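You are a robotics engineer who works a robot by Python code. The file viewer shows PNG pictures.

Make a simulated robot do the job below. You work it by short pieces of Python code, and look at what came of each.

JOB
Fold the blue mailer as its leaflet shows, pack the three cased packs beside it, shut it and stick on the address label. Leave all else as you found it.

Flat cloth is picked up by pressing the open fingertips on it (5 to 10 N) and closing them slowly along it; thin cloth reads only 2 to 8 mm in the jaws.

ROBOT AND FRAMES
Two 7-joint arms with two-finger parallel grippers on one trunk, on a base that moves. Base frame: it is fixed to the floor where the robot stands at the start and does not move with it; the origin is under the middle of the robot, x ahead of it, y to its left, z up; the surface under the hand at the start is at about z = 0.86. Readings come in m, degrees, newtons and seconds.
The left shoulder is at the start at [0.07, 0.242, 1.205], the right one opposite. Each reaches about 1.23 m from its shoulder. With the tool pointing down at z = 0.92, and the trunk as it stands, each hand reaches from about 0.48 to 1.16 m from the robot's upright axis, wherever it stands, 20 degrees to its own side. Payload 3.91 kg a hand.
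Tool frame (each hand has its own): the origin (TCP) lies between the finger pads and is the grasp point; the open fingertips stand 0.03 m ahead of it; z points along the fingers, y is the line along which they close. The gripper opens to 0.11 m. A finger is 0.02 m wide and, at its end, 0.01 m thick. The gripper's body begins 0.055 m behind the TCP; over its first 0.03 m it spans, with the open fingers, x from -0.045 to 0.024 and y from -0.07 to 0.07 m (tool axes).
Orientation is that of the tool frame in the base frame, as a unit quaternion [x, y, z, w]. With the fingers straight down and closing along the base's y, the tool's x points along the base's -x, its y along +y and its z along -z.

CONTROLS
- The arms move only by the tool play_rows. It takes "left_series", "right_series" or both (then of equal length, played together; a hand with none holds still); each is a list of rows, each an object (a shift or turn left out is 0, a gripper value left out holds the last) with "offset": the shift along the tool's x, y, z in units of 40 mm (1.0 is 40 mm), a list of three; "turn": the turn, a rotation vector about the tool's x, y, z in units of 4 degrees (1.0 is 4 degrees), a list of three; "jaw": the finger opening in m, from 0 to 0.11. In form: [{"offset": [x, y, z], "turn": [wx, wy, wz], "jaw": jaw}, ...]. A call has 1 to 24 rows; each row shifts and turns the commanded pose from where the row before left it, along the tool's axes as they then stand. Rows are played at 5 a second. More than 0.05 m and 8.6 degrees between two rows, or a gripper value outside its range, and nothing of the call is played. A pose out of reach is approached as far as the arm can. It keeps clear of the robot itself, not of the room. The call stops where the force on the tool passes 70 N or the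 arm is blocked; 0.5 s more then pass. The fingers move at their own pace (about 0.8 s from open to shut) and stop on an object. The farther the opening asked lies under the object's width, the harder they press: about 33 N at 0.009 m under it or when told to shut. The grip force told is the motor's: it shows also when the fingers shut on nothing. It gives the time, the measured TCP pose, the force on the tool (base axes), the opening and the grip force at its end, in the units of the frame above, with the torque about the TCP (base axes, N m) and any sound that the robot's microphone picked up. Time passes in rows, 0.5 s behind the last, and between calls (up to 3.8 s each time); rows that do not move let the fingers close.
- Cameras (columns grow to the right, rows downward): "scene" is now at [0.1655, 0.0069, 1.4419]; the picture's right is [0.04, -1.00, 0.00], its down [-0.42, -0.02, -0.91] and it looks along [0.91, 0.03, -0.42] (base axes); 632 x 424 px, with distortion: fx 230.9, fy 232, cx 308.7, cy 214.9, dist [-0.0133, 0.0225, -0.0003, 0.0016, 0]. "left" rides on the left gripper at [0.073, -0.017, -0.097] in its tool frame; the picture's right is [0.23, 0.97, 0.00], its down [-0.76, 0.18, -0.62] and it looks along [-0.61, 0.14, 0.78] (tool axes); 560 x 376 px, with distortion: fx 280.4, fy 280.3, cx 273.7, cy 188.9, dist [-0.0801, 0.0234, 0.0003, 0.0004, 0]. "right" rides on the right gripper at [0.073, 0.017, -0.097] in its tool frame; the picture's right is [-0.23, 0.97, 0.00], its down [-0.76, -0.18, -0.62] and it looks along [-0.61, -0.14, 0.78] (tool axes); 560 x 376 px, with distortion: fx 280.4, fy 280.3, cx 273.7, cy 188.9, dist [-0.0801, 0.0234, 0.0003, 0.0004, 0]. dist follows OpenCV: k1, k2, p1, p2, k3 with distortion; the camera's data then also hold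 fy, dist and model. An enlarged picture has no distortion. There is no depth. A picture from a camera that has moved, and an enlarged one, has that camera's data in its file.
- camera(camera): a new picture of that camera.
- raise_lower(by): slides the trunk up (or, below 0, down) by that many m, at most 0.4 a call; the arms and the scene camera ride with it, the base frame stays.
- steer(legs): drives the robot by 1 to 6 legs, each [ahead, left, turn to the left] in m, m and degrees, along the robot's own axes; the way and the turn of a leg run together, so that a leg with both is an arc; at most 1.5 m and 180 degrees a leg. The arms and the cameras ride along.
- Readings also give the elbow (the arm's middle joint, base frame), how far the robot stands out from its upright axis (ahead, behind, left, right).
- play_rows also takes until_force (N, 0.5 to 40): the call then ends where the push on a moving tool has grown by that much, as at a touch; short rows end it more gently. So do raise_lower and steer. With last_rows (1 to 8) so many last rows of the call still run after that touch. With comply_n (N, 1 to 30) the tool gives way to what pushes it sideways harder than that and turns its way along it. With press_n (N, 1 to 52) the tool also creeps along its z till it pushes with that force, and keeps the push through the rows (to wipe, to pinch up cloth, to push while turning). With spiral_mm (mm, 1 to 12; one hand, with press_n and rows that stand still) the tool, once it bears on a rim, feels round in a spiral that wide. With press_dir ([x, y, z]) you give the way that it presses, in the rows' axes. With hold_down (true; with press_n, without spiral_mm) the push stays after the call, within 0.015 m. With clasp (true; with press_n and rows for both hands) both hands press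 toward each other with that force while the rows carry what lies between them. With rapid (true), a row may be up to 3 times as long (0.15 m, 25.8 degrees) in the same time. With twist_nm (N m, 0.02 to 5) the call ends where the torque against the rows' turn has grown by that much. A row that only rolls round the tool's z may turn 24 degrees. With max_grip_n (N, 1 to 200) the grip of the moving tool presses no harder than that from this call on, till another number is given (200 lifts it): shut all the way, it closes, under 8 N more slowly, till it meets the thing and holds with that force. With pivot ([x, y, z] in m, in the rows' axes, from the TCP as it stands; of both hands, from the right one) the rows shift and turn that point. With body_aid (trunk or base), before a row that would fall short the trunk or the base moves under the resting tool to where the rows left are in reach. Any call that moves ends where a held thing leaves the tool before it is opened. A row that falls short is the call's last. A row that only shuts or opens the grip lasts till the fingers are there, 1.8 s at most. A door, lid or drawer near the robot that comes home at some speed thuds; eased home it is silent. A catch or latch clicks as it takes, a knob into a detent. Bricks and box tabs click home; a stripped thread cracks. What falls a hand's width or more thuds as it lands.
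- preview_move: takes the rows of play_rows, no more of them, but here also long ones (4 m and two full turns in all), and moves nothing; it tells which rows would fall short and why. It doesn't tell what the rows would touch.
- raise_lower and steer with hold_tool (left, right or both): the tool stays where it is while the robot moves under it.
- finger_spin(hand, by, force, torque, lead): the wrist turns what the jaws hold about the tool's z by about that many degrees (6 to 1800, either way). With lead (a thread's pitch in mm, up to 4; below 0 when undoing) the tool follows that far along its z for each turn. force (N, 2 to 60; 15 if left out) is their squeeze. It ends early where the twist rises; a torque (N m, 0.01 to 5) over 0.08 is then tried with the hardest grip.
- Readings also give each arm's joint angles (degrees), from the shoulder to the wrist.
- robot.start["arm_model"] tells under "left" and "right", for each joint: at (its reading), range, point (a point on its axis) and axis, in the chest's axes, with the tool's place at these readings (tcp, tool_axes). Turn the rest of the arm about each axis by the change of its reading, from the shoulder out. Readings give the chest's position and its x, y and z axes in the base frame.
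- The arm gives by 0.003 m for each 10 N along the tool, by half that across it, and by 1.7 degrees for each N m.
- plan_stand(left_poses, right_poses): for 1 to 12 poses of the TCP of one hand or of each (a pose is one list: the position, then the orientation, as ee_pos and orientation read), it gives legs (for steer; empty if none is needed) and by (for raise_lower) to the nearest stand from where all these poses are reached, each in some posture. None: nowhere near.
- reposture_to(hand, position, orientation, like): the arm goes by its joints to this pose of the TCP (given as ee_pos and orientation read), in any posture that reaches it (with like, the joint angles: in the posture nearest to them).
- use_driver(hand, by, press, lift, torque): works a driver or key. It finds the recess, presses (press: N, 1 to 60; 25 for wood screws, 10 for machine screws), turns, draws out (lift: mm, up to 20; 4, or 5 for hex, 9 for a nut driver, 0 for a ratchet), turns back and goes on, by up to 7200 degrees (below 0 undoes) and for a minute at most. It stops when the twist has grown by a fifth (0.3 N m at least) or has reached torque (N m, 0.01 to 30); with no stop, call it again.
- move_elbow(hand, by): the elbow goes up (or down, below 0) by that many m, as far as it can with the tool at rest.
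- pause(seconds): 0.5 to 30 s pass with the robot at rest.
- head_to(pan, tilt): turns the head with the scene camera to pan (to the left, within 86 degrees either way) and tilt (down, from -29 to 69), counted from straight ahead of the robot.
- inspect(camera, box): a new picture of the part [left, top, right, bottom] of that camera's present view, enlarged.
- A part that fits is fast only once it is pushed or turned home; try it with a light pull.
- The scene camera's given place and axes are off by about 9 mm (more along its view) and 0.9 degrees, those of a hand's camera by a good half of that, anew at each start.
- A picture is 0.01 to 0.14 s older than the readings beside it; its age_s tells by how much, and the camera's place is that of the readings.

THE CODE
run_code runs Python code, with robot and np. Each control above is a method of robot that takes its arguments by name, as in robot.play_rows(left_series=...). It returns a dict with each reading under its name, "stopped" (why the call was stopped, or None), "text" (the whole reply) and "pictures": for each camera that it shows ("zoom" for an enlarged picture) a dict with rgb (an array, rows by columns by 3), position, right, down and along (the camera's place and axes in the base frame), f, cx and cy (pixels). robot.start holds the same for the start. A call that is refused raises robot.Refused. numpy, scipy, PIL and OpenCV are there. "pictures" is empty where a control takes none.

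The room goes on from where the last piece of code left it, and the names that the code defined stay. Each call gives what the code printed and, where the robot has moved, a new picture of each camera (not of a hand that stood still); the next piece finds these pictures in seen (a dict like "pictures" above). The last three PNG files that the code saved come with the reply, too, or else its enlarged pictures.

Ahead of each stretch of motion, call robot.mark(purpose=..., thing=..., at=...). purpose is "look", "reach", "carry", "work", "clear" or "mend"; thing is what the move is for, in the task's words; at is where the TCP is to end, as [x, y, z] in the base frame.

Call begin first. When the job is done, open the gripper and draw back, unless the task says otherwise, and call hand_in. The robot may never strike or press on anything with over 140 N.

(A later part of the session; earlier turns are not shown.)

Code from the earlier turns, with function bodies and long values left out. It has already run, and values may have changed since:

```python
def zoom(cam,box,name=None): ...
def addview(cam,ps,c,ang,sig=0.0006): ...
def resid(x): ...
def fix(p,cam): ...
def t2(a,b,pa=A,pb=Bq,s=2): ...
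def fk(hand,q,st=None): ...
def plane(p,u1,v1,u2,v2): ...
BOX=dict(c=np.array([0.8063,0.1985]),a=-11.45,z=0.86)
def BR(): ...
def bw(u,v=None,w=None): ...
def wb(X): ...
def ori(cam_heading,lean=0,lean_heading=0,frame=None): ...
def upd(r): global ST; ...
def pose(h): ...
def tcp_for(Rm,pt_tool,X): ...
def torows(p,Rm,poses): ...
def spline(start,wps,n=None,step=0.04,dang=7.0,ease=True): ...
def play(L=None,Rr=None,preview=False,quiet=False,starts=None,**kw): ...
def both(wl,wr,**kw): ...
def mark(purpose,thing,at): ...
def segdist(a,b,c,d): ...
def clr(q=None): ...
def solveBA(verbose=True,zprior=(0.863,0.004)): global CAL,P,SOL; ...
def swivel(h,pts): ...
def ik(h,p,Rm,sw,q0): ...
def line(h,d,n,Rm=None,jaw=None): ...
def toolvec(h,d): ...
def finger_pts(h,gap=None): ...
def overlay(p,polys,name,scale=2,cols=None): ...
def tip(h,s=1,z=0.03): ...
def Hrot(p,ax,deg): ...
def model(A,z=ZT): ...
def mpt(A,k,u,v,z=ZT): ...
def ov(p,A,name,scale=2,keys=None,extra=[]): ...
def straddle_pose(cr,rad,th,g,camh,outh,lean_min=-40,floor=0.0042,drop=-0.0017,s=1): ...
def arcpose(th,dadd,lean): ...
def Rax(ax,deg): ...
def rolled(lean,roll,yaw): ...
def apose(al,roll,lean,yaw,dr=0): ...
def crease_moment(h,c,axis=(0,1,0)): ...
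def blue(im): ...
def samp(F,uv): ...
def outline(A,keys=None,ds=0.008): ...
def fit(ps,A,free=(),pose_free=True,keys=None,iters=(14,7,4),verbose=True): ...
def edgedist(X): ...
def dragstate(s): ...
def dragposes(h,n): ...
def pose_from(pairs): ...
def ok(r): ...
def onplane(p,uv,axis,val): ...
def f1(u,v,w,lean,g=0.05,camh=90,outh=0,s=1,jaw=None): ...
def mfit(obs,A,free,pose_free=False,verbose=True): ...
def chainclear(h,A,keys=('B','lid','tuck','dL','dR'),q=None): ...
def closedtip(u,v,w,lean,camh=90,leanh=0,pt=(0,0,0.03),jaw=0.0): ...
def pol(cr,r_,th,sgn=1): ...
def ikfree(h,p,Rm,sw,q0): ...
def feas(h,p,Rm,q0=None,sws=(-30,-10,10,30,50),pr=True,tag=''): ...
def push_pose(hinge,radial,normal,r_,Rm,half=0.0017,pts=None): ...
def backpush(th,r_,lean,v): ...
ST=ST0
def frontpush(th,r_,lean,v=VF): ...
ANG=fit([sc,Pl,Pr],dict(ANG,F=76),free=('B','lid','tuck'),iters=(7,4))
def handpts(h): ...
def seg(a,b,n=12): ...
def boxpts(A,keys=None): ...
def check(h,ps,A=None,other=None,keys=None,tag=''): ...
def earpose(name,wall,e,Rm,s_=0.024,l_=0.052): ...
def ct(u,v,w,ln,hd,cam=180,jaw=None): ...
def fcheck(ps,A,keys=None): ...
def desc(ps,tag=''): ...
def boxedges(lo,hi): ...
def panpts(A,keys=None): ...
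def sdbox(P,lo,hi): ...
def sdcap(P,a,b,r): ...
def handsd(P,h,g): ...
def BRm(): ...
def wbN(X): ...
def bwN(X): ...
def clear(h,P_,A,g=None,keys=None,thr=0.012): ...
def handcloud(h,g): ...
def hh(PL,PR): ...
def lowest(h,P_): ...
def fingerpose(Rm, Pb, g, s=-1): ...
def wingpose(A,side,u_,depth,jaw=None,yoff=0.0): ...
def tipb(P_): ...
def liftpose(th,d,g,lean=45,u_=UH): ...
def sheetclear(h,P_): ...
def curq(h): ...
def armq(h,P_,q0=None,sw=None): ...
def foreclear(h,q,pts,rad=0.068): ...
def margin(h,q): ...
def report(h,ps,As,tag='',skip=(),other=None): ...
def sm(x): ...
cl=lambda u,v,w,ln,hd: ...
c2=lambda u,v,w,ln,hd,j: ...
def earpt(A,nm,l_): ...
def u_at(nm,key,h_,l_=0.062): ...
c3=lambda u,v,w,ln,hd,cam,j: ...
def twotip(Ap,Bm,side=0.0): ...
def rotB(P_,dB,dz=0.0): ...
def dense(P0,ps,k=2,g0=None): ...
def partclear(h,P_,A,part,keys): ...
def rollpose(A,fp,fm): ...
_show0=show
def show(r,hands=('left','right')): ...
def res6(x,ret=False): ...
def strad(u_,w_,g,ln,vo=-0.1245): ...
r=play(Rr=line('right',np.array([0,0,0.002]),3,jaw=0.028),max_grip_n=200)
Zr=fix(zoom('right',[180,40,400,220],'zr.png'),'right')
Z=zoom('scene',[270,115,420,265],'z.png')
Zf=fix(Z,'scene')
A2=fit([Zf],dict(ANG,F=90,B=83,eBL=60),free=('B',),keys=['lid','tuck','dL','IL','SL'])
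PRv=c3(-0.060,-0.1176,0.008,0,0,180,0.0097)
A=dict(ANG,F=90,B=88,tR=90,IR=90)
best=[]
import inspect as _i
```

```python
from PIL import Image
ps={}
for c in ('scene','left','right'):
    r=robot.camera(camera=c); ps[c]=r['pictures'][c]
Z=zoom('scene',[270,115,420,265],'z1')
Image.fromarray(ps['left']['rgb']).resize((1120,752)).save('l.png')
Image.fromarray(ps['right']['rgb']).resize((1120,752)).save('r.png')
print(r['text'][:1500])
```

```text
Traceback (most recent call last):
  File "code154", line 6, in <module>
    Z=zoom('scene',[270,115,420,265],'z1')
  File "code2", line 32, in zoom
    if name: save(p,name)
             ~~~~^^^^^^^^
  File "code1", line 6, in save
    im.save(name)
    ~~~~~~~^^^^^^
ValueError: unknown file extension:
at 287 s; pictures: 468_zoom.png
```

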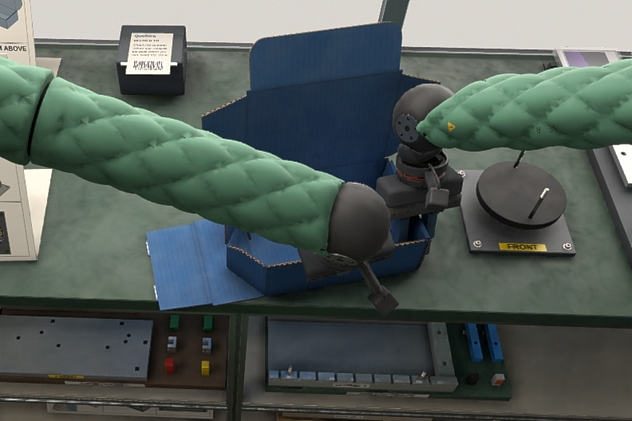

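```python
Image.fromarray(ps['left']['rgb']).resize((1120,752)).save('l.png')
Image.fromarray(ps['right']['rgb']).resize((1120,752)).save('r.png')
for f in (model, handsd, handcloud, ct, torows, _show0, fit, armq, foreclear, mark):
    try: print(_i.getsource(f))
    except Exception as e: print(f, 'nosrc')
print(ST['text'])
```

```text
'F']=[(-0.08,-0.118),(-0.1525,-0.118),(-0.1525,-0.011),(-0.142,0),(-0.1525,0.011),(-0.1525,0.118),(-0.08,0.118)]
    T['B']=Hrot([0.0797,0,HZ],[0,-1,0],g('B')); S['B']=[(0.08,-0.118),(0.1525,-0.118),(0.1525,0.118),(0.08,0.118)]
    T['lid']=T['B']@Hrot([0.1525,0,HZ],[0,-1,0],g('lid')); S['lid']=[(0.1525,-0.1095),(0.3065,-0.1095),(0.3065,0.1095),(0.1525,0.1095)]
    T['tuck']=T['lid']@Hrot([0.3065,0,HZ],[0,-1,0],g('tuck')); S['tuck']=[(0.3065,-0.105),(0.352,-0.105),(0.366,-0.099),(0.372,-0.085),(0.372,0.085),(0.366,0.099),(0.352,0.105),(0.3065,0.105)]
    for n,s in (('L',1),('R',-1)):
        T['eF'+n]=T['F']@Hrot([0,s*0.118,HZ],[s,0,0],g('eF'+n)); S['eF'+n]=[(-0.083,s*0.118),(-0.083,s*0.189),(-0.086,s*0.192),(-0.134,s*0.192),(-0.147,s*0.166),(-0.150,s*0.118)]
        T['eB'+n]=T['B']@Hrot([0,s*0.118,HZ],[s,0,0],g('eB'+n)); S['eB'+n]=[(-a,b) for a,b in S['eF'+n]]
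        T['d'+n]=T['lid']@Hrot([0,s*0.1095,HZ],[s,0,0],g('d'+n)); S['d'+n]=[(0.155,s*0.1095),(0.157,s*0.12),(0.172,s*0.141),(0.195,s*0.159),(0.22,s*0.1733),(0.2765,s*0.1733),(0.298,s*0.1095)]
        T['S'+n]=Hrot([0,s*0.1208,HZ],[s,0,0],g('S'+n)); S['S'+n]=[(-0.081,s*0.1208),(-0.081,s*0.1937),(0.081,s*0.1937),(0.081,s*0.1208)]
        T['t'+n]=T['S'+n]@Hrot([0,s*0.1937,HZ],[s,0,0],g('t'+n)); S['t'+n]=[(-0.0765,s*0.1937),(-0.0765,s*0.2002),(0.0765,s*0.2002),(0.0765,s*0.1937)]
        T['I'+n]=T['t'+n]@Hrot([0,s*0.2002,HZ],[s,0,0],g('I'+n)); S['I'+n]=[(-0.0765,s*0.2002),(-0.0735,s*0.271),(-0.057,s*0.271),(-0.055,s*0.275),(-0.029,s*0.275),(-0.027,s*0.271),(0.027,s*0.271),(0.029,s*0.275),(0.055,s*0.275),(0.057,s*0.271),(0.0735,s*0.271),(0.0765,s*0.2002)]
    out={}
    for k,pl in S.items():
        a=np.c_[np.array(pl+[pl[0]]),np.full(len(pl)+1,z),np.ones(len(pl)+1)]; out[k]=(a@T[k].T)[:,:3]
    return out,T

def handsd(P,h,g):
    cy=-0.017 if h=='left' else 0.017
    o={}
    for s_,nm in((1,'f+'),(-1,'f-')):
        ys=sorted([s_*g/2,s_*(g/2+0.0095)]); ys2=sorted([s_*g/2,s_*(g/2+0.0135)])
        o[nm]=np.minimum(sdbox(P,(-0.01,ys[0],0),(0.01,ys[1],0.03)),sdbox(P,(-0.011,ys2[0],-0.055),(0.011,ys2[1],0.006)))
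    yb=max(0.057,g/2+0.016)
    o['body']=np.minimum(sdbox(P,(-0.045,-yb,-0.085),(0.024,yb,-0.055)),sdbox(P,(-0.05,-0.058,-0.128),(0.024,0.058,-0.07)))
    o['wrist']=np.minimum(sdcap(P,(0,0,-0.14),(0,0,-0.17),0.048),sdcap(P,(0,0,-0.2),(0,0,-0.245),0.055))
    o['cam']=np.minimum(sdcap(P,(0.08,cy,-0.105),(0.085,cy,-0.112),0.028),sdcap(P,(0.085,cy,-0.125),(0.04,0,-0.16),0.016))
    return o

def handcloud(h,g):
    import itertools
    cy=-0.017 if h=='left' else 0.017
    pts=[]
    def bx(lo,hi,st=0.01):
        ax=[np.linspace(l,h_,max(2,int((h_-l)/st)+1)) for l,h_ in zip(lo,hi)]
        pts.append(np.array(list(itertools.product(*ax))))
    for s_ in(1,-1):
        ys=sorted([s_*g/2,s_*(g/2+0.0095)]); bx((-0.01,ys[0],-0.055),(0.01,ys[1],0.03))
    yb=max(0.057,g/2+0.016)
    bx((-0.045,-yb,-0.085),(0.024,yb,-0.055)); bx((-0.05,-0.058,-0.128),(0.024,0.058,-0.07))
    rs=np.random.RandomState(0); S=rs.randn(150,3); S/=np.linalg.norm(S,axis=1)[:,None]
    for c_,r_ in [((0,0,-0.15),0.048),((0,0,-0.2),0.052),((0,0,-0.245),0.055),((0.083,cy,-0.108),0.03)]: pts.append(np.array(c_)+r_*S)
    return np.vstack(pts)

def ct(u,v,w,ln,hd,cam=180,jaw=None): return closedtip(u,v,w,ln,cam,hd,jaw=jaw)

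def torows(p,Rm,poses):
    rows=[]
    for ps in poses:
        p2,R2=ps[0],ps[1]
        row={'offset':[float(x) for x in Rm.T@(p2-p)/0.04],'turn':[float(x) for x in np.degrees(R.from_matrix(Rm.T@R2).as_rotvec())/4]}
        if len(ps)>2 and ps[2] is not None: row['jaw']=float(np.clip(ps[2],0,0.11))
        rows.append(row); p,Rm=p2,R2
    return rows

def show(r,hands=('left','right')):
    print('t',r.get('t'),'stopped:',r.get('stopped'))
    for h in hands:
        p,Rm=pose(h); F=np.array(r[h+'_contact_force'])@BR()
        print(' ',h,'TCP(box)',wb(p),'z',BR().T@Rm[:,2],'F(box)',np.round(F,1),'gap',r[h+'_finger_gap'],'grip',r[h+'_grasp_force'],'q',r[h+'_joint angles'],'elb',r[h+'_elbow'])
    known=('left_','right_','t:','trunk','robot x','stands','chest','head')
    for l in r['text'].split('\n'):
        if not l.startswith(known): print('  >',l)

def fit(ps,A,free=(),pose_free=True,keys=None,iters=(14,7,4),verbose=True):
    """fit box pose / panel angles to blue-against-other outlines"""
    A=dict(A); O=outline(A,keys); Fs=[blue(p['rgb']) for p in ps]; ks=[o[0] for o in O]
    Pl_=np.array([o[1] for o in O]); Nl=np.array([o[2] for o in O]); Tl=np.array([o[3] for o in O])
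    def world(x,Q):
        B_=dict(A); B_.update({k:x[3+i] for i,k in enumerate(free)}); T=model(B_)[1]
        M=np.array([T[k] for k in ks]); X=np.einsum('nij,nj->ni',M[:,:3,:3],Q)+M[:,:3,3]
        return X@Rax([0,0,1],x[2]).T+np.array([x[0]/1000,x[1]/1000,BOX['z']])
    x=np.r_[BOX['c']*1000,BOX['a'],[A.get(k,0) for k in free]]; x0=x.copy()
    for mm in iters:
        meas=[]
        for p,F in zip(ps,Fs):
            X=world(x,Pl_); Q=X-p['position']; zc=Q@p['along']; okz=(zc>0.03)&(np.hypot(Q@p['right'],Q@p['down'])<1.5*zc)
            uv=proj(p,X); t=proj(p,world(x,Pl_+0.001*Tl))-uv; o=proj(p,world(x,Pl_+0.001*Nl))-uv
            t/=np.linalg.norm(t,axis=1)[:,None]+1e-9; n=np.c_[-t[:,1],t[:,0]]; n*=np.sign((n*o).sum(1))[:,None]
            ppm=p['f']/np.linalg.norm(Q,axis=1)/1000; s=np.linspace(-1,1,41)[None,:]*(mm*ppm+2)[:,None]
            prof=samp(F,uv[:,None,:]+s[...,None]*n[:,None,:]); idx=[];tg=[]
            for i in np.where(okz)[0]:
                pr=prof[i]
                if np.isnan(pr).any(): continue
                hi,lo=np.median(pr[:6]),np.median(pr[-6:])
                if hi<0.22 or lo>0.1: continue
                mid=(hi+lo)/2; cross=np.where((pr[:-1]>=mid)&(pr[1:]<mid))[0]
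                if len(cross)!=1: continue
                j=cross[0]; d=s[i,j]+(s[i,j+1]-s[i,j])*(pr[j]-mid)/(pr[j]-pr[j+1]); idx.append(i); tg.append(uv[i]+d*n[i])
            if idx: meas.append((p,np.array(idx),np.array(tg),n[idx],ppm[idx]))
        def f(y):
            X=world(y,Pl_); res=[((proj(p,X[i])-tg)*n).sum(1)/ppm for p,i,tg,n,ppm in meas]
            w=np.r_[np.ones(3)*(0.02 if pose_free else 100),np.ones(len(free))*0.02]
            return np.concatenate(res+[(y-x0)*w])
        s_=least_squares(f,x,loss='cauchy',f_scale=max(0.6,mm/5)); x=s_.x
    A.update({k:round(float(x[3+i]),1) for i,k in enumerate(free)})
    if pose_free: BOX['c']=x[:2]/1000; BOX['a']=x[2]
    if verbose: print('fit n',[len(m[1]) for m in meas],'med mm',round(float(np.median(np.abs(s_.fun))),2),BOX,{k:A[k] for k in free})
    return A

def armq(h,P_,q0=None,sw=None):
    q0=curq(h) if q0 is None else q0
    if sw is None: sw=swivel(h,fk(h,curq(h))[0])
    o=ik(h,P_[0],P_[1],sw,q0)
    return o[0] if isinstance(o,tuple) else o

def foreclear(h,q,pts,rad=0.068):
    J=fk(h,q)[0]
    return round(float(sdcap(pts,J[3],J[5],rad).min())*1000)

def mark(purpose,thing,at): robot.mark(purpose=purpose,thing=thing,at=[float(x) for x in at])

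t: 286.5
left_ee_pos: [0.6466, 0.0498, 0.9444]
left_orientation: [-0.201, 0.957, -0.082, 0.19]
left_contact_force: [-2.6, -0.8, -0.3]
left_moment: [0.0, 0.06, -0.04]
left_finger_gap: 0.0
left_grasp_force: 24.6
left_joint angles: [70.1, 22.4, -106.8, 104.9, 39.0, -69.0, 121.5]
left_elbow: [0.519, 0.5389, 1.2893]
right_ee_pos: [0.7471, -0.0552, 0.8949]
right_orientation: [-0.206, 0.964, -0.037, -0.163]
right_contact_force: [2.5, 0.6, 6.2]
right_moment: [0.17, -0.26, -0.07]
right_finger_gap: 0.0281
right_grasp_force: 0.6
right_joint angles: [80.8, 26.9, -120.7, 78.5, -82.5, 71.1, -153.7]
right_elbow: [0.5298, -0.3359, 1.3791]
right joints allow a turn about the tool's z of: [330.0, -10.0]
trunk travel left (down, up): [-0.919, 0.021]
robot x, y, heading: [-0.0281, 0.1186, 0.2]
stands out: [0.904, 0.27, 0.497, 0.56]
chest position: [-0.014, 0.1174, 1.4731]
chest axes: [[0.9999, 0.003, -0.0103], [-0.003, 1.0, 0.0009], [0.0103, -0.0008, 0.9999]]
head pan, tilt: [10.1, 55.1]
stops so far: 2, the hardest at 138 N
at 287 s; pictures: l.png, r.png
```

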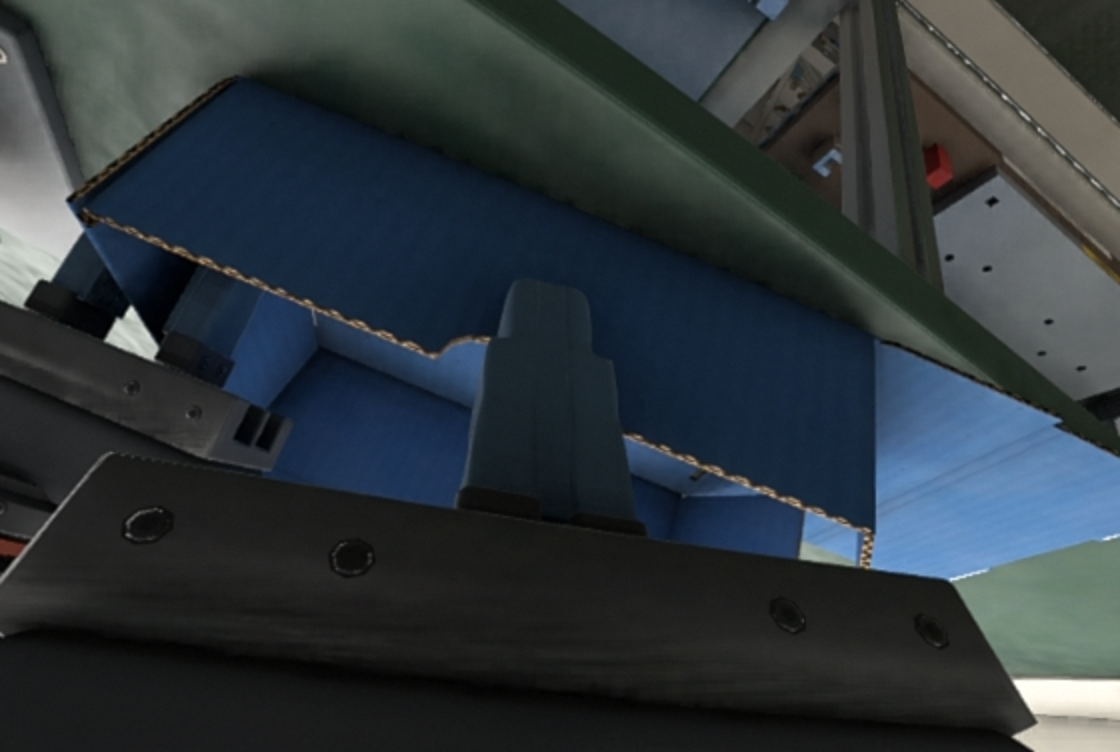

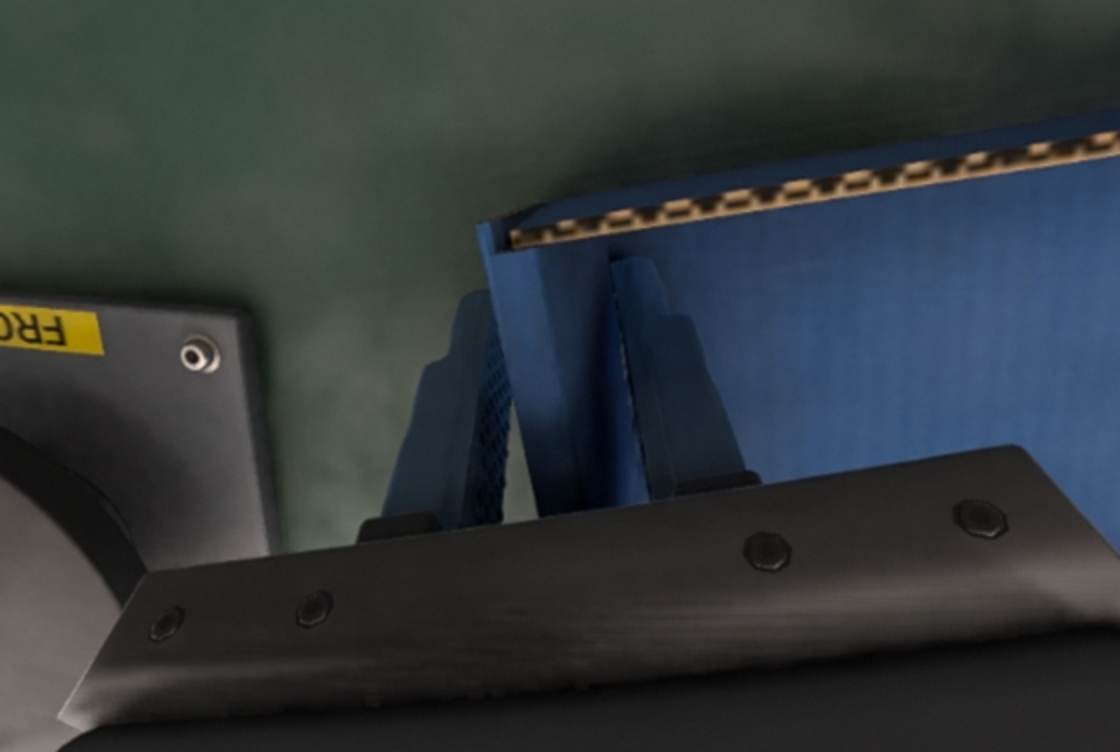

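```python
import linecache
ks=sorted([k for k in linecache.cache if k.startswith('code')],key=lambda s:int(s[4:]))
print(tip('right',0),tip('left',0))
A=dict(ANG,tR=65,IR=110)
PRv=c3(-0.060,-0.1176,0.0085,0,0,180,0.022)
a=dense(pose('right'),[PRv],6)
report('right',a,[A]*len(a),'R',other=pose('left'))
PRs=(PRv[0],PRv[1],0.0097)
for ln,u_ in ((40,0.028),(45,0.025),(50,0.025),(55,0.022)):
  for hd in (90,97,105):
    PL=c3(u_,-0.112,0.083,ln,hd,180,0.0)
    print(ln,hd,end=' '); report('left',[PL],[A],'L',other=PRs)
```

```text
[-0.0554 -0.1196  0.0066] [-0.0902  0.0089  0.057 ]
R 0 [-0.056 -0.119  0.007] {'f+/base': 0.6, 'f-/base': 8.0, 'f+/F': 11.6, 'f+/eFR': 8.0, 'f-/eFR': 9.2, 'body/eBR': 10.5, 'f+/SR': 10.7, 'f-/SR': 6.3, 'body/SR': -0.5, 'f+/tR': 5.7, 'f-/tR': 6.4, 'body/tR': -3.0, 'f+/IR': -1.3, 'body/IR': -2.9} sheet 495 494 lid-fore 30 marg 19 [81, 27, -121, 79, -84, 68, -153] 47
R 1 [-0.057 -0.119  0.007] {'f+/base': 1.4, 'f-/base': 8.0, 'f+/F': 10.8, 'f+/eFR': 8.4, 'f-/eFR': 9.2, 'f+/SR': 11.1, 'f-/SR': 6.3, 'body/SR': 3.3, 'f+/tR': 5.9, 'f-/tR': 6.4, 'body/tR': 0.5, 'f+/IR': -1.0, 'body/IR': 0.5} sheet 497 499 lid-fore 42 marg 22 [81, 28, -121, 82, -86, 65, -150] 46
R 2 [-0.058 -0.119  0.007] {'f+/base': 2.1, 'f-/base': 7.9, 'f+/F': 10.1, 'f+/eFR': 8.7, 'f-/eFR': 9.1, 'f+/SR': 11.5, 'f-/SR': 6.3, 'body/SR': 7.0, 'f+/tR': 6.1, 'f-/tR': 6.4, 'body/tR': 4.1, 'f+/IR': -0.5, 'body/IR': 4.1} sheet 500 503 lid-fore 55 marg 24 [81, 30, -121, 84, -89, 62, -148] 41
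R 3 [-0.059 -0.118  0.007] {'f+/base': 2.9, 'f-/base': 8.1, 'f+/F': 9.5, 'f+/eFR': 9.1, 'f-/eFR': 9.1, 'f+/SR': 12.0, 'f-/SR': 6.3, 'body/SR': 10.4, 'f+/tR': 6.3, 'f-/tR': 6.3, 'body/tR': 7.6, 'f+/IR': -0.2, 'body/IR': 7.7} sheet 502 508 lid-fore 69 marg 25 [82, 31, -122, 86, -92, 59, -146] 38
R 4 [-0.059 -0.118  0.008] {'f+/base': 3.9, 'f-/base': 8.4, 'f+/F': 8.8, 'f+/eFR': 9.5, 'f-/eFR': 9.0, 'f-/SR': 6.2, 'f+/tR': 6.5, 'f-/tR': 6.3, 'body/tR': 11.0, 'f+/IR': 0.3, 'body/IR': 11.0} sheet 504 513 lid-fore 82 marg 25 [82, 32, -122, 88, -95, 56, -143] 36
R 5 [-0.06  -0.118  0.008] {'f+/base': 5.0, 'f-/base': 8.8, 'f+/F': 7.2, 'f+/eFR': 9.9, 'f-/eFR': 8.9, 'f-/SR': 6.1, 'f+/tR': 6.8, 'f-/tR': 6.2, 'f+/IR': 0.6} sheet 505 517 lid-fore 95 marg 25 [82, 33, -122, 90, -98, 54, -140] 35
40 90 L 0 [ 0.028 -0.112  0.083] {'f+/eBR': 9.4, 'f-/eBR': 9.5, 'f+/SR': 10.4, 'f-/SR': 10.3, 'f+/tR': 4.3, 'f-/tR': 4.4, 'f+/IR': 4.3, 'f-/IR': 4.4} sheet 339 191 lid-fore 11 marg 44 [70, 21, -100, 81, 78, -31, 83] 6
40 97 L 0 [ 0.028 -0.112  0.083] {'f+/eBR': 10.2, 'f-/eBR': 10.3, 'f+/SR': 9.7, 'f-/SR': 9.5, 'f+/tR': 3.6, 'f-/tR': 3.7, 'f+/IR': 3.6, 'f-/IR': 3.7} sheet 349 196 lid-fore 28 marg 44 [70, 21, -100, 83, 66, -31, 93] 1
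40 105 L 0 [ 0.028 -0.112  0.083] {'f+/eBR': 11.0, 'f-/eBR': 11.1, 'f+/SR': 8.9, 'f-/SR': 8.6, 'f+/tR': 2.8, 'f-/tR': 2.8, 'f+/IR': 2.7, 'f-/IR': 2.8} sheet 364 201 lid-fore 47 marg 44 [70, 21, -101, 85, 53, -33, 103] -6
45 90 L 0 [ 0.025 -0.112  0.083] {'f+/eBR': 9.8, 'f-/eBR': 10.1, 'f+/SR': 10.4, 'f-/SR': 10.4, 'f+/tR': 4.2, 'f-/tR': 4.4, 'f+/IR': 4.2, 'f-/IR': 4.4} sheet 322 185 lid-fore 11 marg 45 [69, 22, -100, 82, 78, -25, 82] 11
45 97 L 0 [ 0.025 -0.112  0.083] {'f+/eBR': 10.7, 'f-/eBR': 10.9, 'f+/SR': 9.6, 'f-/SR': 9.6, 'f+/tR': 3.4, 'f-/tR': 3.5, 'f+/IR': 3.3, 'f-/IR': 3.5} sheet 333 191 lid-fore 30 marg 45 [69, 22, -101, 84, 62, -25, 95] 2
45 105 L 0 [ 0.025 -0.112  0.083] {'f+/eBR': 11.7, 'f-/eBR': 12.0, 'f+/SR': 8.7, 'f-/SR': 8.6, 'f+/tR': 2.4, 'f-/tR': 2.5, 'f+/IR': 2.4, 'f-/IR': 2.5} sheet 350 197 lid-fore 51 marg 45 [69, 22, -101, 86, 46, -28, 108] -9
50 90 L 0 [ 0.025 -0.112  0.083] {'f+/eBR': 9.6, 'f-/eBR': 10.1, 'f+/SR': 10.4, 'f-/SR': 10.4, 'f+/tR': 4.0, 'f-/tR': 4.4, 'f+/IR': 4.0, 'f-/IR': 4.4} sheet 304 179 lid-fore 10 marg 46 [68, 23, -100, 82, 80, -20, 79] 11
50 97 L 0 [ 0.025 -0.112  0.083] {'f+/eBR': 10.5, 'f-/eBR': 11.0, 'f+/SR': 9.5, 'f-/SR': 9.5, 'f+/tR': 3.1, 'f-/tR': 3.4, 'f+/IR': 3.1, 'f-/IR': 3.4} sheet 317 185 lid-fore 30 marg 46 [68, 23, -101, 84, 58, -20, 98] 1
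50 105 L 0 [ 0.025 -0.112  0.083] {'f+/eBR': 11.6, 'f+/SR': 8.5, 'f-/SR': 8.5, 'f+/tR': 2.1, 'f-/tR': 2.3, 'f+/IR': 2.1, 'f-/IR': 2.3} sheet 335 193 lid-fore 53 marg 45 [68, 23, -102, 87, 37, -24, 115] -11
55 90 L 0 [ 0.022 -0.112  0.083] {'f+/eBR': 9.9, 'f-/eBR': 11.0, 'f+/SR': 10.3, 'f-/SR': 10.4, 'f+/tR': 3.8, 'f-/tR': 4.4, 'f+/IR': 3.8, 'f-/IR': 4.4} sheet 290 173 lid-fore 11 marg 47 [67, 24, -100, 82, 84, -14, 74] 8
55 97 L 0 [ 0.022 -0.112  0.083] {'f+/eBR': 10.8, 'f+/SR': 9.3, 'f-/SR': 9.4, 'f+/tR': 2.9, 'f-/tR': 3.4, 'f+/IR': 2.9, 'f-/IR': 3.4} sheet 303 181 lid-fore 33 marg 46 [67, 24, -101, 85, 50, -14, 104] -3
55 105 L 0 [ 0.022 -0.112  0.083] {'f+/SR': 8.3, 'f-/SR': 8.3, 'f+/tR': 1.9, 'f-/tR': 2.2, 'f+/IR': 1.8, 'f-/IR': 2.2} sheet 323 189 lid-fore 57 marg 45 [67, 23, -102, 87, 25, -20, 126] -11
at 287 s; pictures: none, as the robot has not moved
```

```python
PRv=c3(-0.059,-0.1178,0.0095,2,180,180,0.022)
a=dense(pose('right'),[PRv],6)
a=[(p_,R_,0.028 if i<3 else 0.022) for i,(p_,R_,_) in enumerate(a)]
mark('work','right inner wall (press it out against the ears)',PRv[0])
r=ok(play(Rr=a+[(PRv[0],PRv[1],0.0)],max_grip_n=30))
print(r['right_moment'],tip('right',0),tip('left',0))
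Zr=fix(zoom('right',[180,40,400,220],'zr.png'),'right'); Z=zoom('scene',[270,115,420,265],'z.png')
```

```text
t 289.3 stopped: None
  left TCP(box) [-0.1009  0.0156  0.0845] z [ 0.3371 -0.2212 -0.9151] F(box) [-4.9  0.4 -0.2] gap 0.0 grip 24.9 q [70.2, 22.5, -106.8, 105.2, 39.1, -69.0, 121.5] elb [0.5173, 0.5369, 1.2901]
  right TCP(box) [-0.0607 -0.1184  0.0385] z [ 0.0161 -0.0011 -0.9999] F(box) [ 3.2 -0.3 -1. ] gap 0.0084 grip 32.4 q [82.8, 34.0, -122.5, 91.8, -100.2, 53.2, -137.7] elb [0.4991, -0.3981, 1.3946]
  > right joints allow a turn about the tool's z of: [320.0, -30.0]
  > stops so far: 2, the hardest at 138 N
[-0.07, 0.12, -0.51] [-0.0602 -0.1184  0.0085] [-0.0908  0.0089  0.057 ]
at 289 s; pictures: scene, right, zr.png, z.png
```

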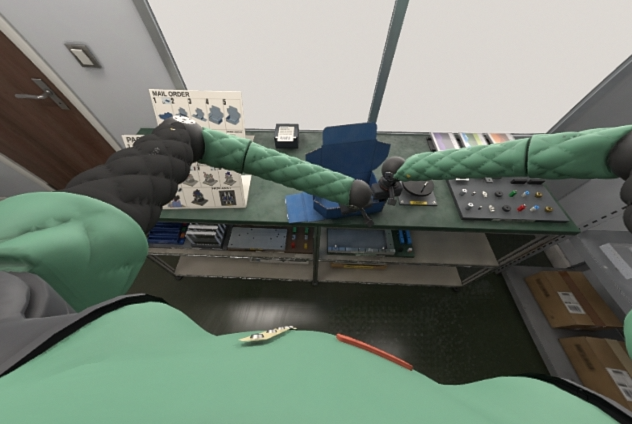

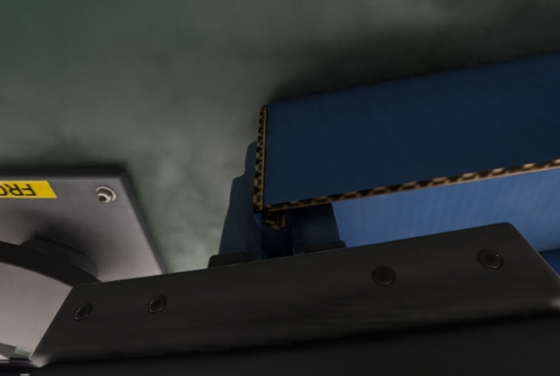

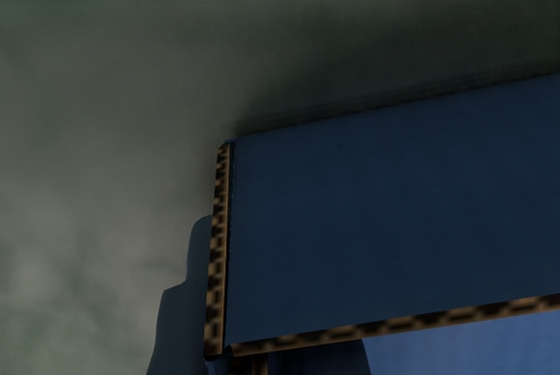

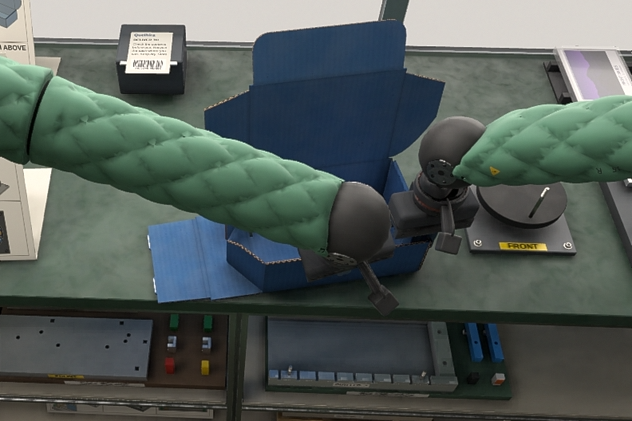

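```python
Zf=fix(Z,'scene')
A2=fit([Zf],dict(ANG,tR=70,IR=110),free=('B',),keys=['lid','tuck','dL','dR','IL','SL']); ANG.update(A2); ov(Zf,ANG,'o1.png')
Z3=zoom('scene',[355,165,395,205],'z3.png')
print(tip('right',0),tip('left',0), BRm().T@pose('right')[1])
```

```text
fit n [121] med mm 0.38 {'c': array([0.7478, 0.0713]), 'a': np.float64(19.585798542304595), 'z': 0.86} {'B': 83.5}
[-0.0577 -0.1188  0.0085] [-0.0928  0.0074  0.057 ] [[-0.9995 -0.0263  0.0161]
 [-0.0263  0.9997 -0.0005]
 [-0.0161 -0.001  -0.9999]]
at 289 s; pictures: o1.png, z3.png
```

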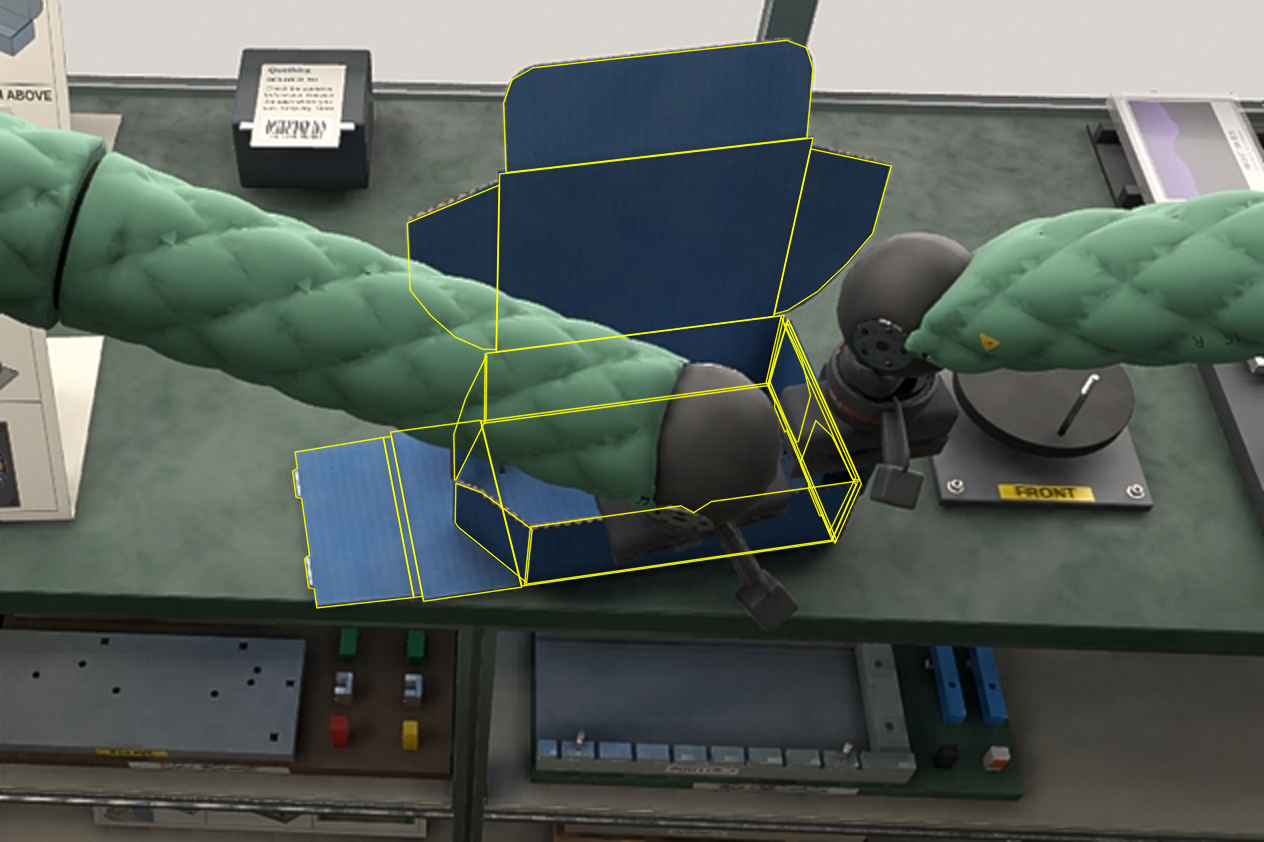

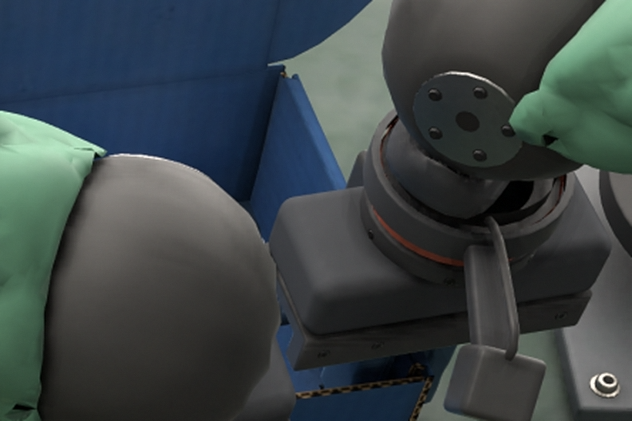

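```python
B0=dict(BOX)
# expected box pose once the left finger lets go: turns about the right grip
piv=bw([-0.0577,-0.1188,0])[:2]; da=2.0
BOX['c']=piv+Rax([0,0,1],da)[:2,:2]@(B0['c']-piv); BOX['a']=B0['a']+da
print(BOX,tip('right',0),tip('left',0))
A=dict(ANG,tR=65,IR=115)
PRs=pose('right')+(0.0097,)
W=[c3(-0.101,0.009,0.066,24,145,180,0.0),c3(-0.095,0.005,0.092,27,138,180,0.0),c3(-0.03,-0.02,0.098,38,112,180,0.0),c3(0.022,-0.075,0.098,47,94,180,0.0),c3(0.027,-0.112,0.088,48,92,180,0.0)]
b=spline(pose('left'),W,step=0.035,dang=6)
report('left',b,[A]*len(b),'L',other=PRs)
pv=play(L=b,preview=True)
```

```text
{'c': array([0.7432, 0.0717]), 'a': np.float64(21.585798542304595), 'z': 0.86} [-0.0577 -0.1188  0.0085] [-0.0883  0.0085  0.057 ]
L 0 [-0.101  0.009  0.068] {'f+/F': 9.8, 'f-/F': 10.2} sheet 399 236 lid-fore 197 marg 38 [71, 23, -107, 106, 40, -68, 120] 37
L 1 [-0.093  0.004  0.093] {} sheet 395 239 lid-fore 199 marg 36 [71, 25, -106, 108, 38, -65, 121] 51
L 2 [-0.076 -0.002  0.095] {} sheet 383 236 lid-fore 181 marg 37 [71, 27, -105, 107, 37, -58, 120] 50
L 3 [-0.054 -0.01   0.096] {} sheet 363 228 lid-fore 155 marg 39 [70, 28, -103, 105, 37, -51, 118] 43
L 4 [-0.032 -0.019  0.098] {} sheet 348 217 lid-fore 126 marg 42 [70, 29, -102, 102, 38, -43, 116] 34
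L 5 [-0.011 -0.033  0.098] {} sheet 327 204 lid-fore 92 marg 46 [69, 29, -101, 98, 44, -36, 110] 21
L 6 [ 0.008 -0.053  0.098] {} sheet 307 191 lid-fore 58 marg 47 [69, 28, -100, 94, 54, -29, 102] 7
L 7 [ 0.022 -0.075  0.098] {} sheet 294 181 lid-fore 29 marg 47 [69, 27, -100, 89, 66, -24, 91] 18
L 8 [ 0.027 -0.098  0.092] {} sheet 306 182 lid-fore 20 marg 47 [69, 24, -100, 85, 71, -23, 87] 11
L 9 [ 0.027 -0.112  0.088] {'f+/tR': 7.2, 'f-/tR': 8.8, 'f+/IR': 7.2, 'f-/IR': 8.9} sheet 315 184 lid-fore 17 marg 46 [68, 23, -100, 83, 74, -22, 85] 10
preview 10 every row is in reach
at 289 s; pictures: scene
```

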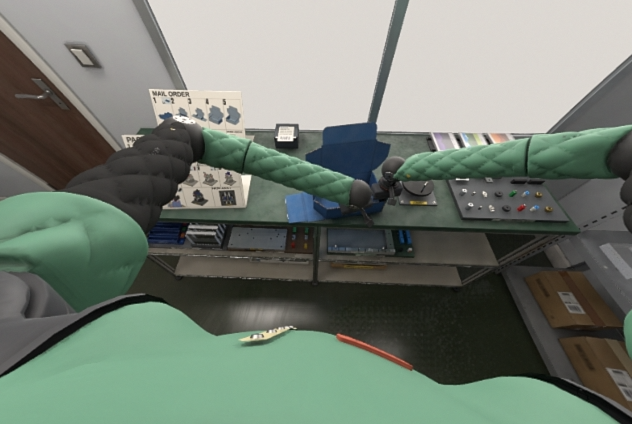

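```python
W=[c3(-0.101,0.009,0.066,24,145,180,0.0),c3(-0.095,0.007,0.092,27,138,180,0.0),c3(-0.025,-0.005,0.098,38,112,180,0.0),c3(0.025,-0.055,0.098,47,93,180,0.0),c3(0.028,-0.110,0.088,48,92,180,0.0)]
b=spline(pose('left'),W,step=0.03,dang=6)
print([hh(P_,PRs) for P_ in b])
mark('reach','top of the right side wall',W[-1][0])
r=ok(play(L=b,max_grip_n=200))
Z=zoom('scene',[270,115,420,265],'z.png'); Zf=fix(Z,'scene')
A2=fit([Zf],dict(ANG,tR=70,IR=110),free=('B',),keys=['lid','tuck','dL','dR','IL','SL']); ANG.update(A2)
print(tip('right',0),tip('left',0))
Zl=fix(zoom('left',[130,30,430,300],'zl.png'),'left'); ov(Zl,ANG,'o1.png')
```

```text
[37, 52, 57, 56, 50, 38, 23, 23, 27, 14, 11]
t 292.1 stopped: None
  left TCP(box) [ 0.0275 -0.0869  0.1087] z [ 0.0332 -0.7429 -0.6685] F(box) [-0.4 -0.3 -0.2] gap 0.0 grip 25.2 q [73.4, 22.3, -107.1, 85.0, 69.3, -17.8, 94.3] elb [0.5282, 0.5368, 1.3162]
  right TCP(box) [-0.0595 -0.1194  0.0376] z [ 0.0157 -0.003  -0.9999] F(box) [-1.   0.5 -0.5] gap 0.0084 grip 32.6 q [82.9, 34.1, -122.6, 92.0, -100.4, 53.0, -138.3] elb [0.502, -0.3981, 1.3968]
  > left joints allow a turn about the tool's z of: [360.0, -130.0]
  > stops so far: 2, the hardest at 138 N
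fit n [123] med mm 0.69 {'c': array([0.7421, 0.0719]), 'a': np.float64(22.11396681823759), 'z': 0.86} {'B': 83.8}
[-0.0591 -0.1195  0.0076] [ 0.0285 -0.11    0.0886]
at 292 s; pictures: scene, left, z.png, zl.png, o1.png
```

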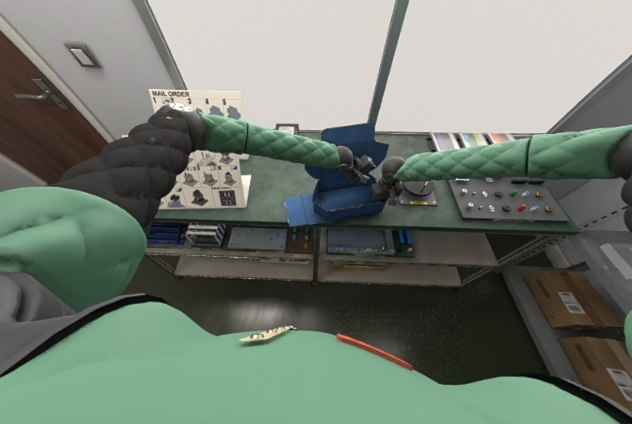

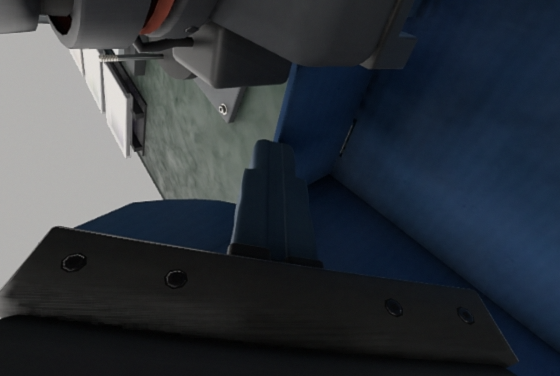

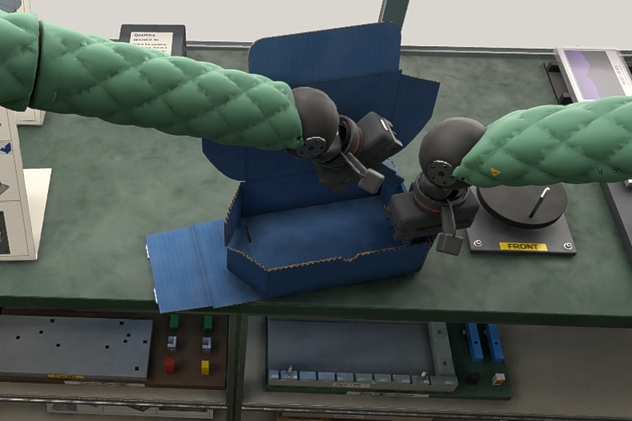

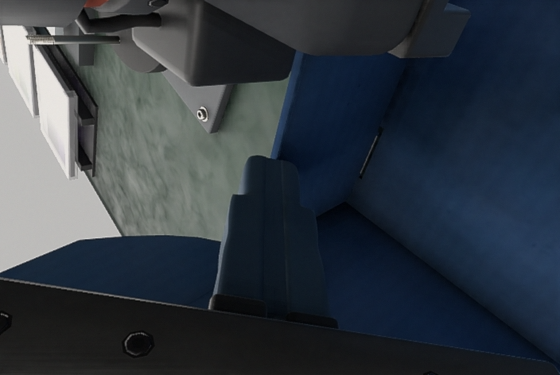

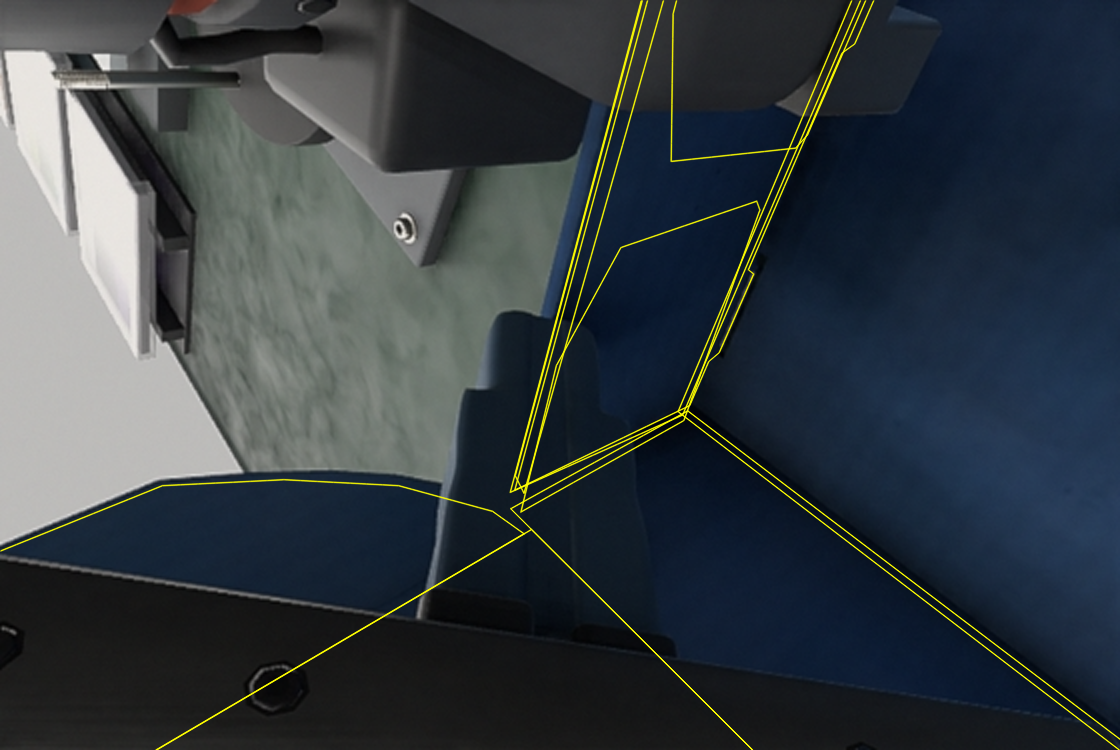

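```python
Zt=fix(zoom('left',[320,105,380,175],'zt.png'),'left')
Zu=fix(zoom('left',[240,55,330,175],'zu.png'),'left')
pR,RR=pose('right'); M=BRm().T@RR; print(M, wb(pR))
# wall centre plane at u=0.028,w=0.078
n=M[:,1]; p0=wb(pR); vc=p0[1]-(n[0]*(0.028-p0[0])+n[2]*(0.078-p0[2]))/n[1]; print('wall centre v',vc)
for v_ in (-0.116,-0.120,-0.123):
  for ln in (40,44,48):
    PL=c3(0.028,v_,0.082,ln,92,180,0.0); print(v_,ln,end=' '); report('left',[PL],[dict(ANG,tR=90,IR=90)],'L',skip=('tR','IR','SR','eBR'),other=pose('right')+(0.0085,))
```

```text
[[-0.9999  0.0037  0.0157]
 [ 0.0037  1.     -0.0031]
 [-0.0157 -0.003  -0.9999]] [-0.0596 -0.1194  0.0376]
wall centre v -0.1195982695325538
-0.116 40 L 0 [ 0.028 -0.116  0.082] {} sheet 346 202 lid-fore 17 marg 40 [74, 19, -107, 81, 76, -26, 90] 3
-0.116 44 L 0 [ 0.028 -0.116  0.082] {} sheet 331 196 lid-fore 15 marg 40 [73, 20, -107, 82, 75, -22, 90] 7
-0.116 48 L 0 [ 0.028 -0.116  0.082] {} sheet 317 191 lid-fore 14 marg 40 [73, 21, -107, 82, 74, -17, 90] 9
-0.12 40 L 0 [ 0.028 -0.12   0.082] {} sheet 349 203 lid-fore 17 marg 40 [74, 19, -107, 81, 76, -26, 90] -1
-0.12 44 L 0 [ 0.028 -0.12   0.082] {} sheet 335 197 lid-fore 15 marg 40 [73, 20, -107, 81, 75, -22, 90] 4
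-0.12 48 L 0 [ 0.028 -0.12   0.082] {} sheet 321 192 lid-fore 14 marg 40 [73, 21, -107, 82, 74, -17, 90] 6
-0.123 40 L 0 [ 0.028 -0.123  0.082] {} sheet 352 204 lid-fore 17 marg 40 [74, 19, -107, 81, 76, -26, 90] -4
-0.123 44 L 0 [ 0.028 -0.123  0.082] {} sheet 337 198 lid-fore 15 marg 40 [73, 20, -107, 81, 75, -22, 90] 2
-0.123 48 L 0 [ 0.028 -0.123  0.082] {} sheet 323 193 lid-fore 14 marg 40 [73, 20, -107, 81, 74, -17, 90] 3
at 292 s; pictures: zt.png, zu.png
```

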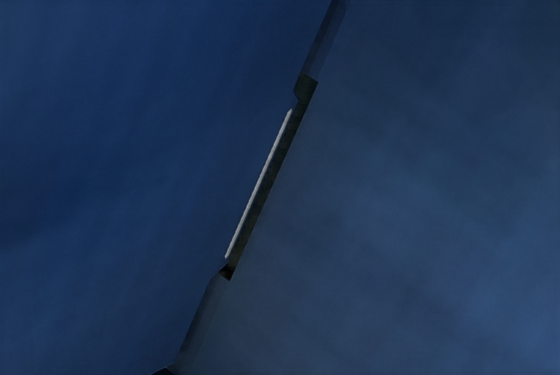

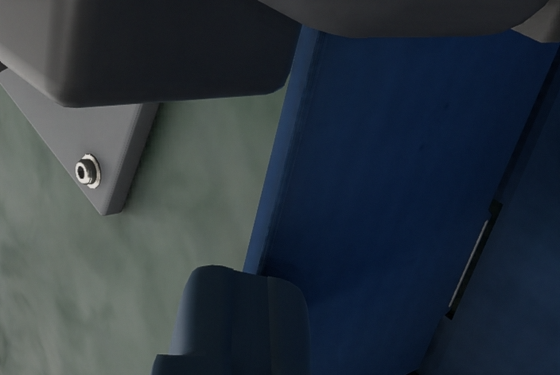

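```python
def hhd(PL,PR):
    gl=PL[2] if len(PL)>2 and PL[2] is not None else 0; gr=PR[2] if len(PR)>2 and PR[2] is not None else 0
    C=handcloud('right',gr); W=C@PR[1].T+PR[0]
    d=handsd((W-PL[0])@PL[1],'left',gl)
    return {k:(round(v.min()*1000),np.round(C[v.argmin()],3).tolist()) for k,v in d.items() if v.min()<0.03}
PRs=pose('right')+(0.0085,)
for u_,ln,hd in ((0.028,48,92),(0.031,50,91),(0.031,53,91),(0.033,50,92)):
    PL=c3(u_,-0.123,0.081,ln,hd,180,0.0); print(u_,ln,hd,hhd(PL,PRs)); report('left',[PL],[dict(ANG,tR=90,IR=90)],'L',skip=('tR','IR','SR','eBR'))
Zs=zoom('scene',[345,140,405,200],'zs.png')
```

```text
0.028 48 92 {'f+': (26, [-0.05, 0.058, -0.093]), 'f-': (26, [-0.05, 0.047, -0.105]), 'body': (12, [-0.05, 0.058, -0.128]), 'cam': (3, [-0.008, 0.058, -0.128])}
L 0 [ 0.028 -0.123  0.081] {} sheet 323 193 lid-fore 14 marg 40 [73, 20, -107, 81, 74, -17, 90] 
0.031 50 91 {'f+': (30, [-0.05, 0.058, -0.082]), 'f-': (30, [-0.05, 0.058, -0.093]), 'body': (17, [-0.05, 0.058, -0.105]), 'cam': (5, [-0.008, 0.058, -0.128])}
L 0 [ 0.031 -0.123  0.081] {'body/lid': 9.1} sheet 314 188 lid-fore 8 marg 40 [72, 21, -107, 81, 79, -15, 85] 
0.031 53 91 {'f+': (30, [-0.05, 0.058, -0.082]), 'f-': (30, [-0.05, 0.058, -0.093]), 'body': (17, [-0.05, 0.058, -0.105]), 'cam': (8, [-0.008, 0.058, -0.128])}
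L 0 [ 0.031 -0.123  0.081] {'body/lid': 8.6} sheet 304 184 lid-fore 7 marg 40 [71, 21, -107, 81, 81, -11, 83] 
0.033 50 92 {'body': (17, [-0.05, 0.058, -0.128]), 'cam': (4, [-0.008, 0.058, -0.128])}
L 0 [ 0.033 -0.123  0.081] {'body/lid': 8.2} sheet 315 189 lid-fore 9 marg 40 [72, 21, -107, 81, 76, -15, 88]
at 292 s; pictures: zs.png
```

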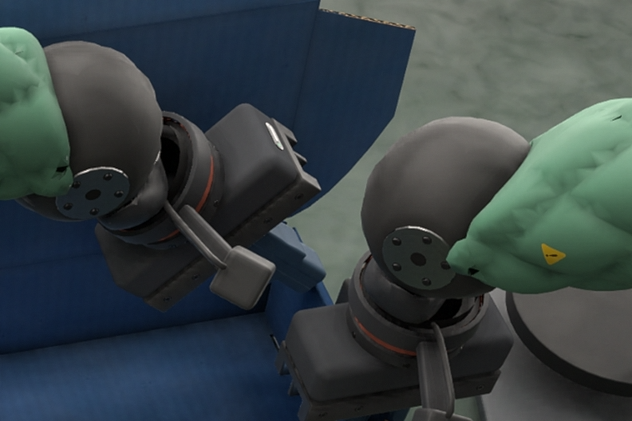

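```python
PH=c3(0.028,-0.1228,0.0885,52,91,180,0.0)
mark('work','right inner wall (press its top down)',PH[0]-np.array([0,0,0.007]))
r=ok(play(L=dense(pose('left'),[PH],3),Rr=line('right',np.zeros(3),3,jaw=0.0),max_grip_n=7))
print(tip('left',0),tip('right',0))
Zu=fix(zoom('left',[240,55,390,185],'zu.png'),'left')
```

```text
t 293.2 stopped: None
  left TCP(box) [ 0.0282 -0.1002  0.1067] z [ 0.0013 -0.7842 -0.6205] F(box) [ 0.1 -1.1 -0.2] gap 0.0 grip 24.8 q [73.1, 21.4, -107.8, 83.1, 76.5, -12.9, 88.0] elb [0.5294, 0.5275, 1.3114]
  right TCP(box) [-0.0595 -0.1196  0.0377] z [ 0.0137 -0.0027 -0.9999] F(box) [ 0.1 -0.2 -0.8] gap 0.0095 grip 7.2 q [82.9, 34.1, -122.6, 92.0, -100.3, 53.1, -138.4] elb [0.502, -0.3981, 1.3968]
  > left joints allow a turn about the tool's z of: [360.0, -100.0]
  > right joints allow a turn about the tool's z of: [320.0, -30.0]
  > stops so far: 2, the hardest at 138 N
[ 0.0282 -0.1238  0.0881] [-0.0591 -0.1196  0.0077]
at 293 s; pictures: scene, left, zu.png
```

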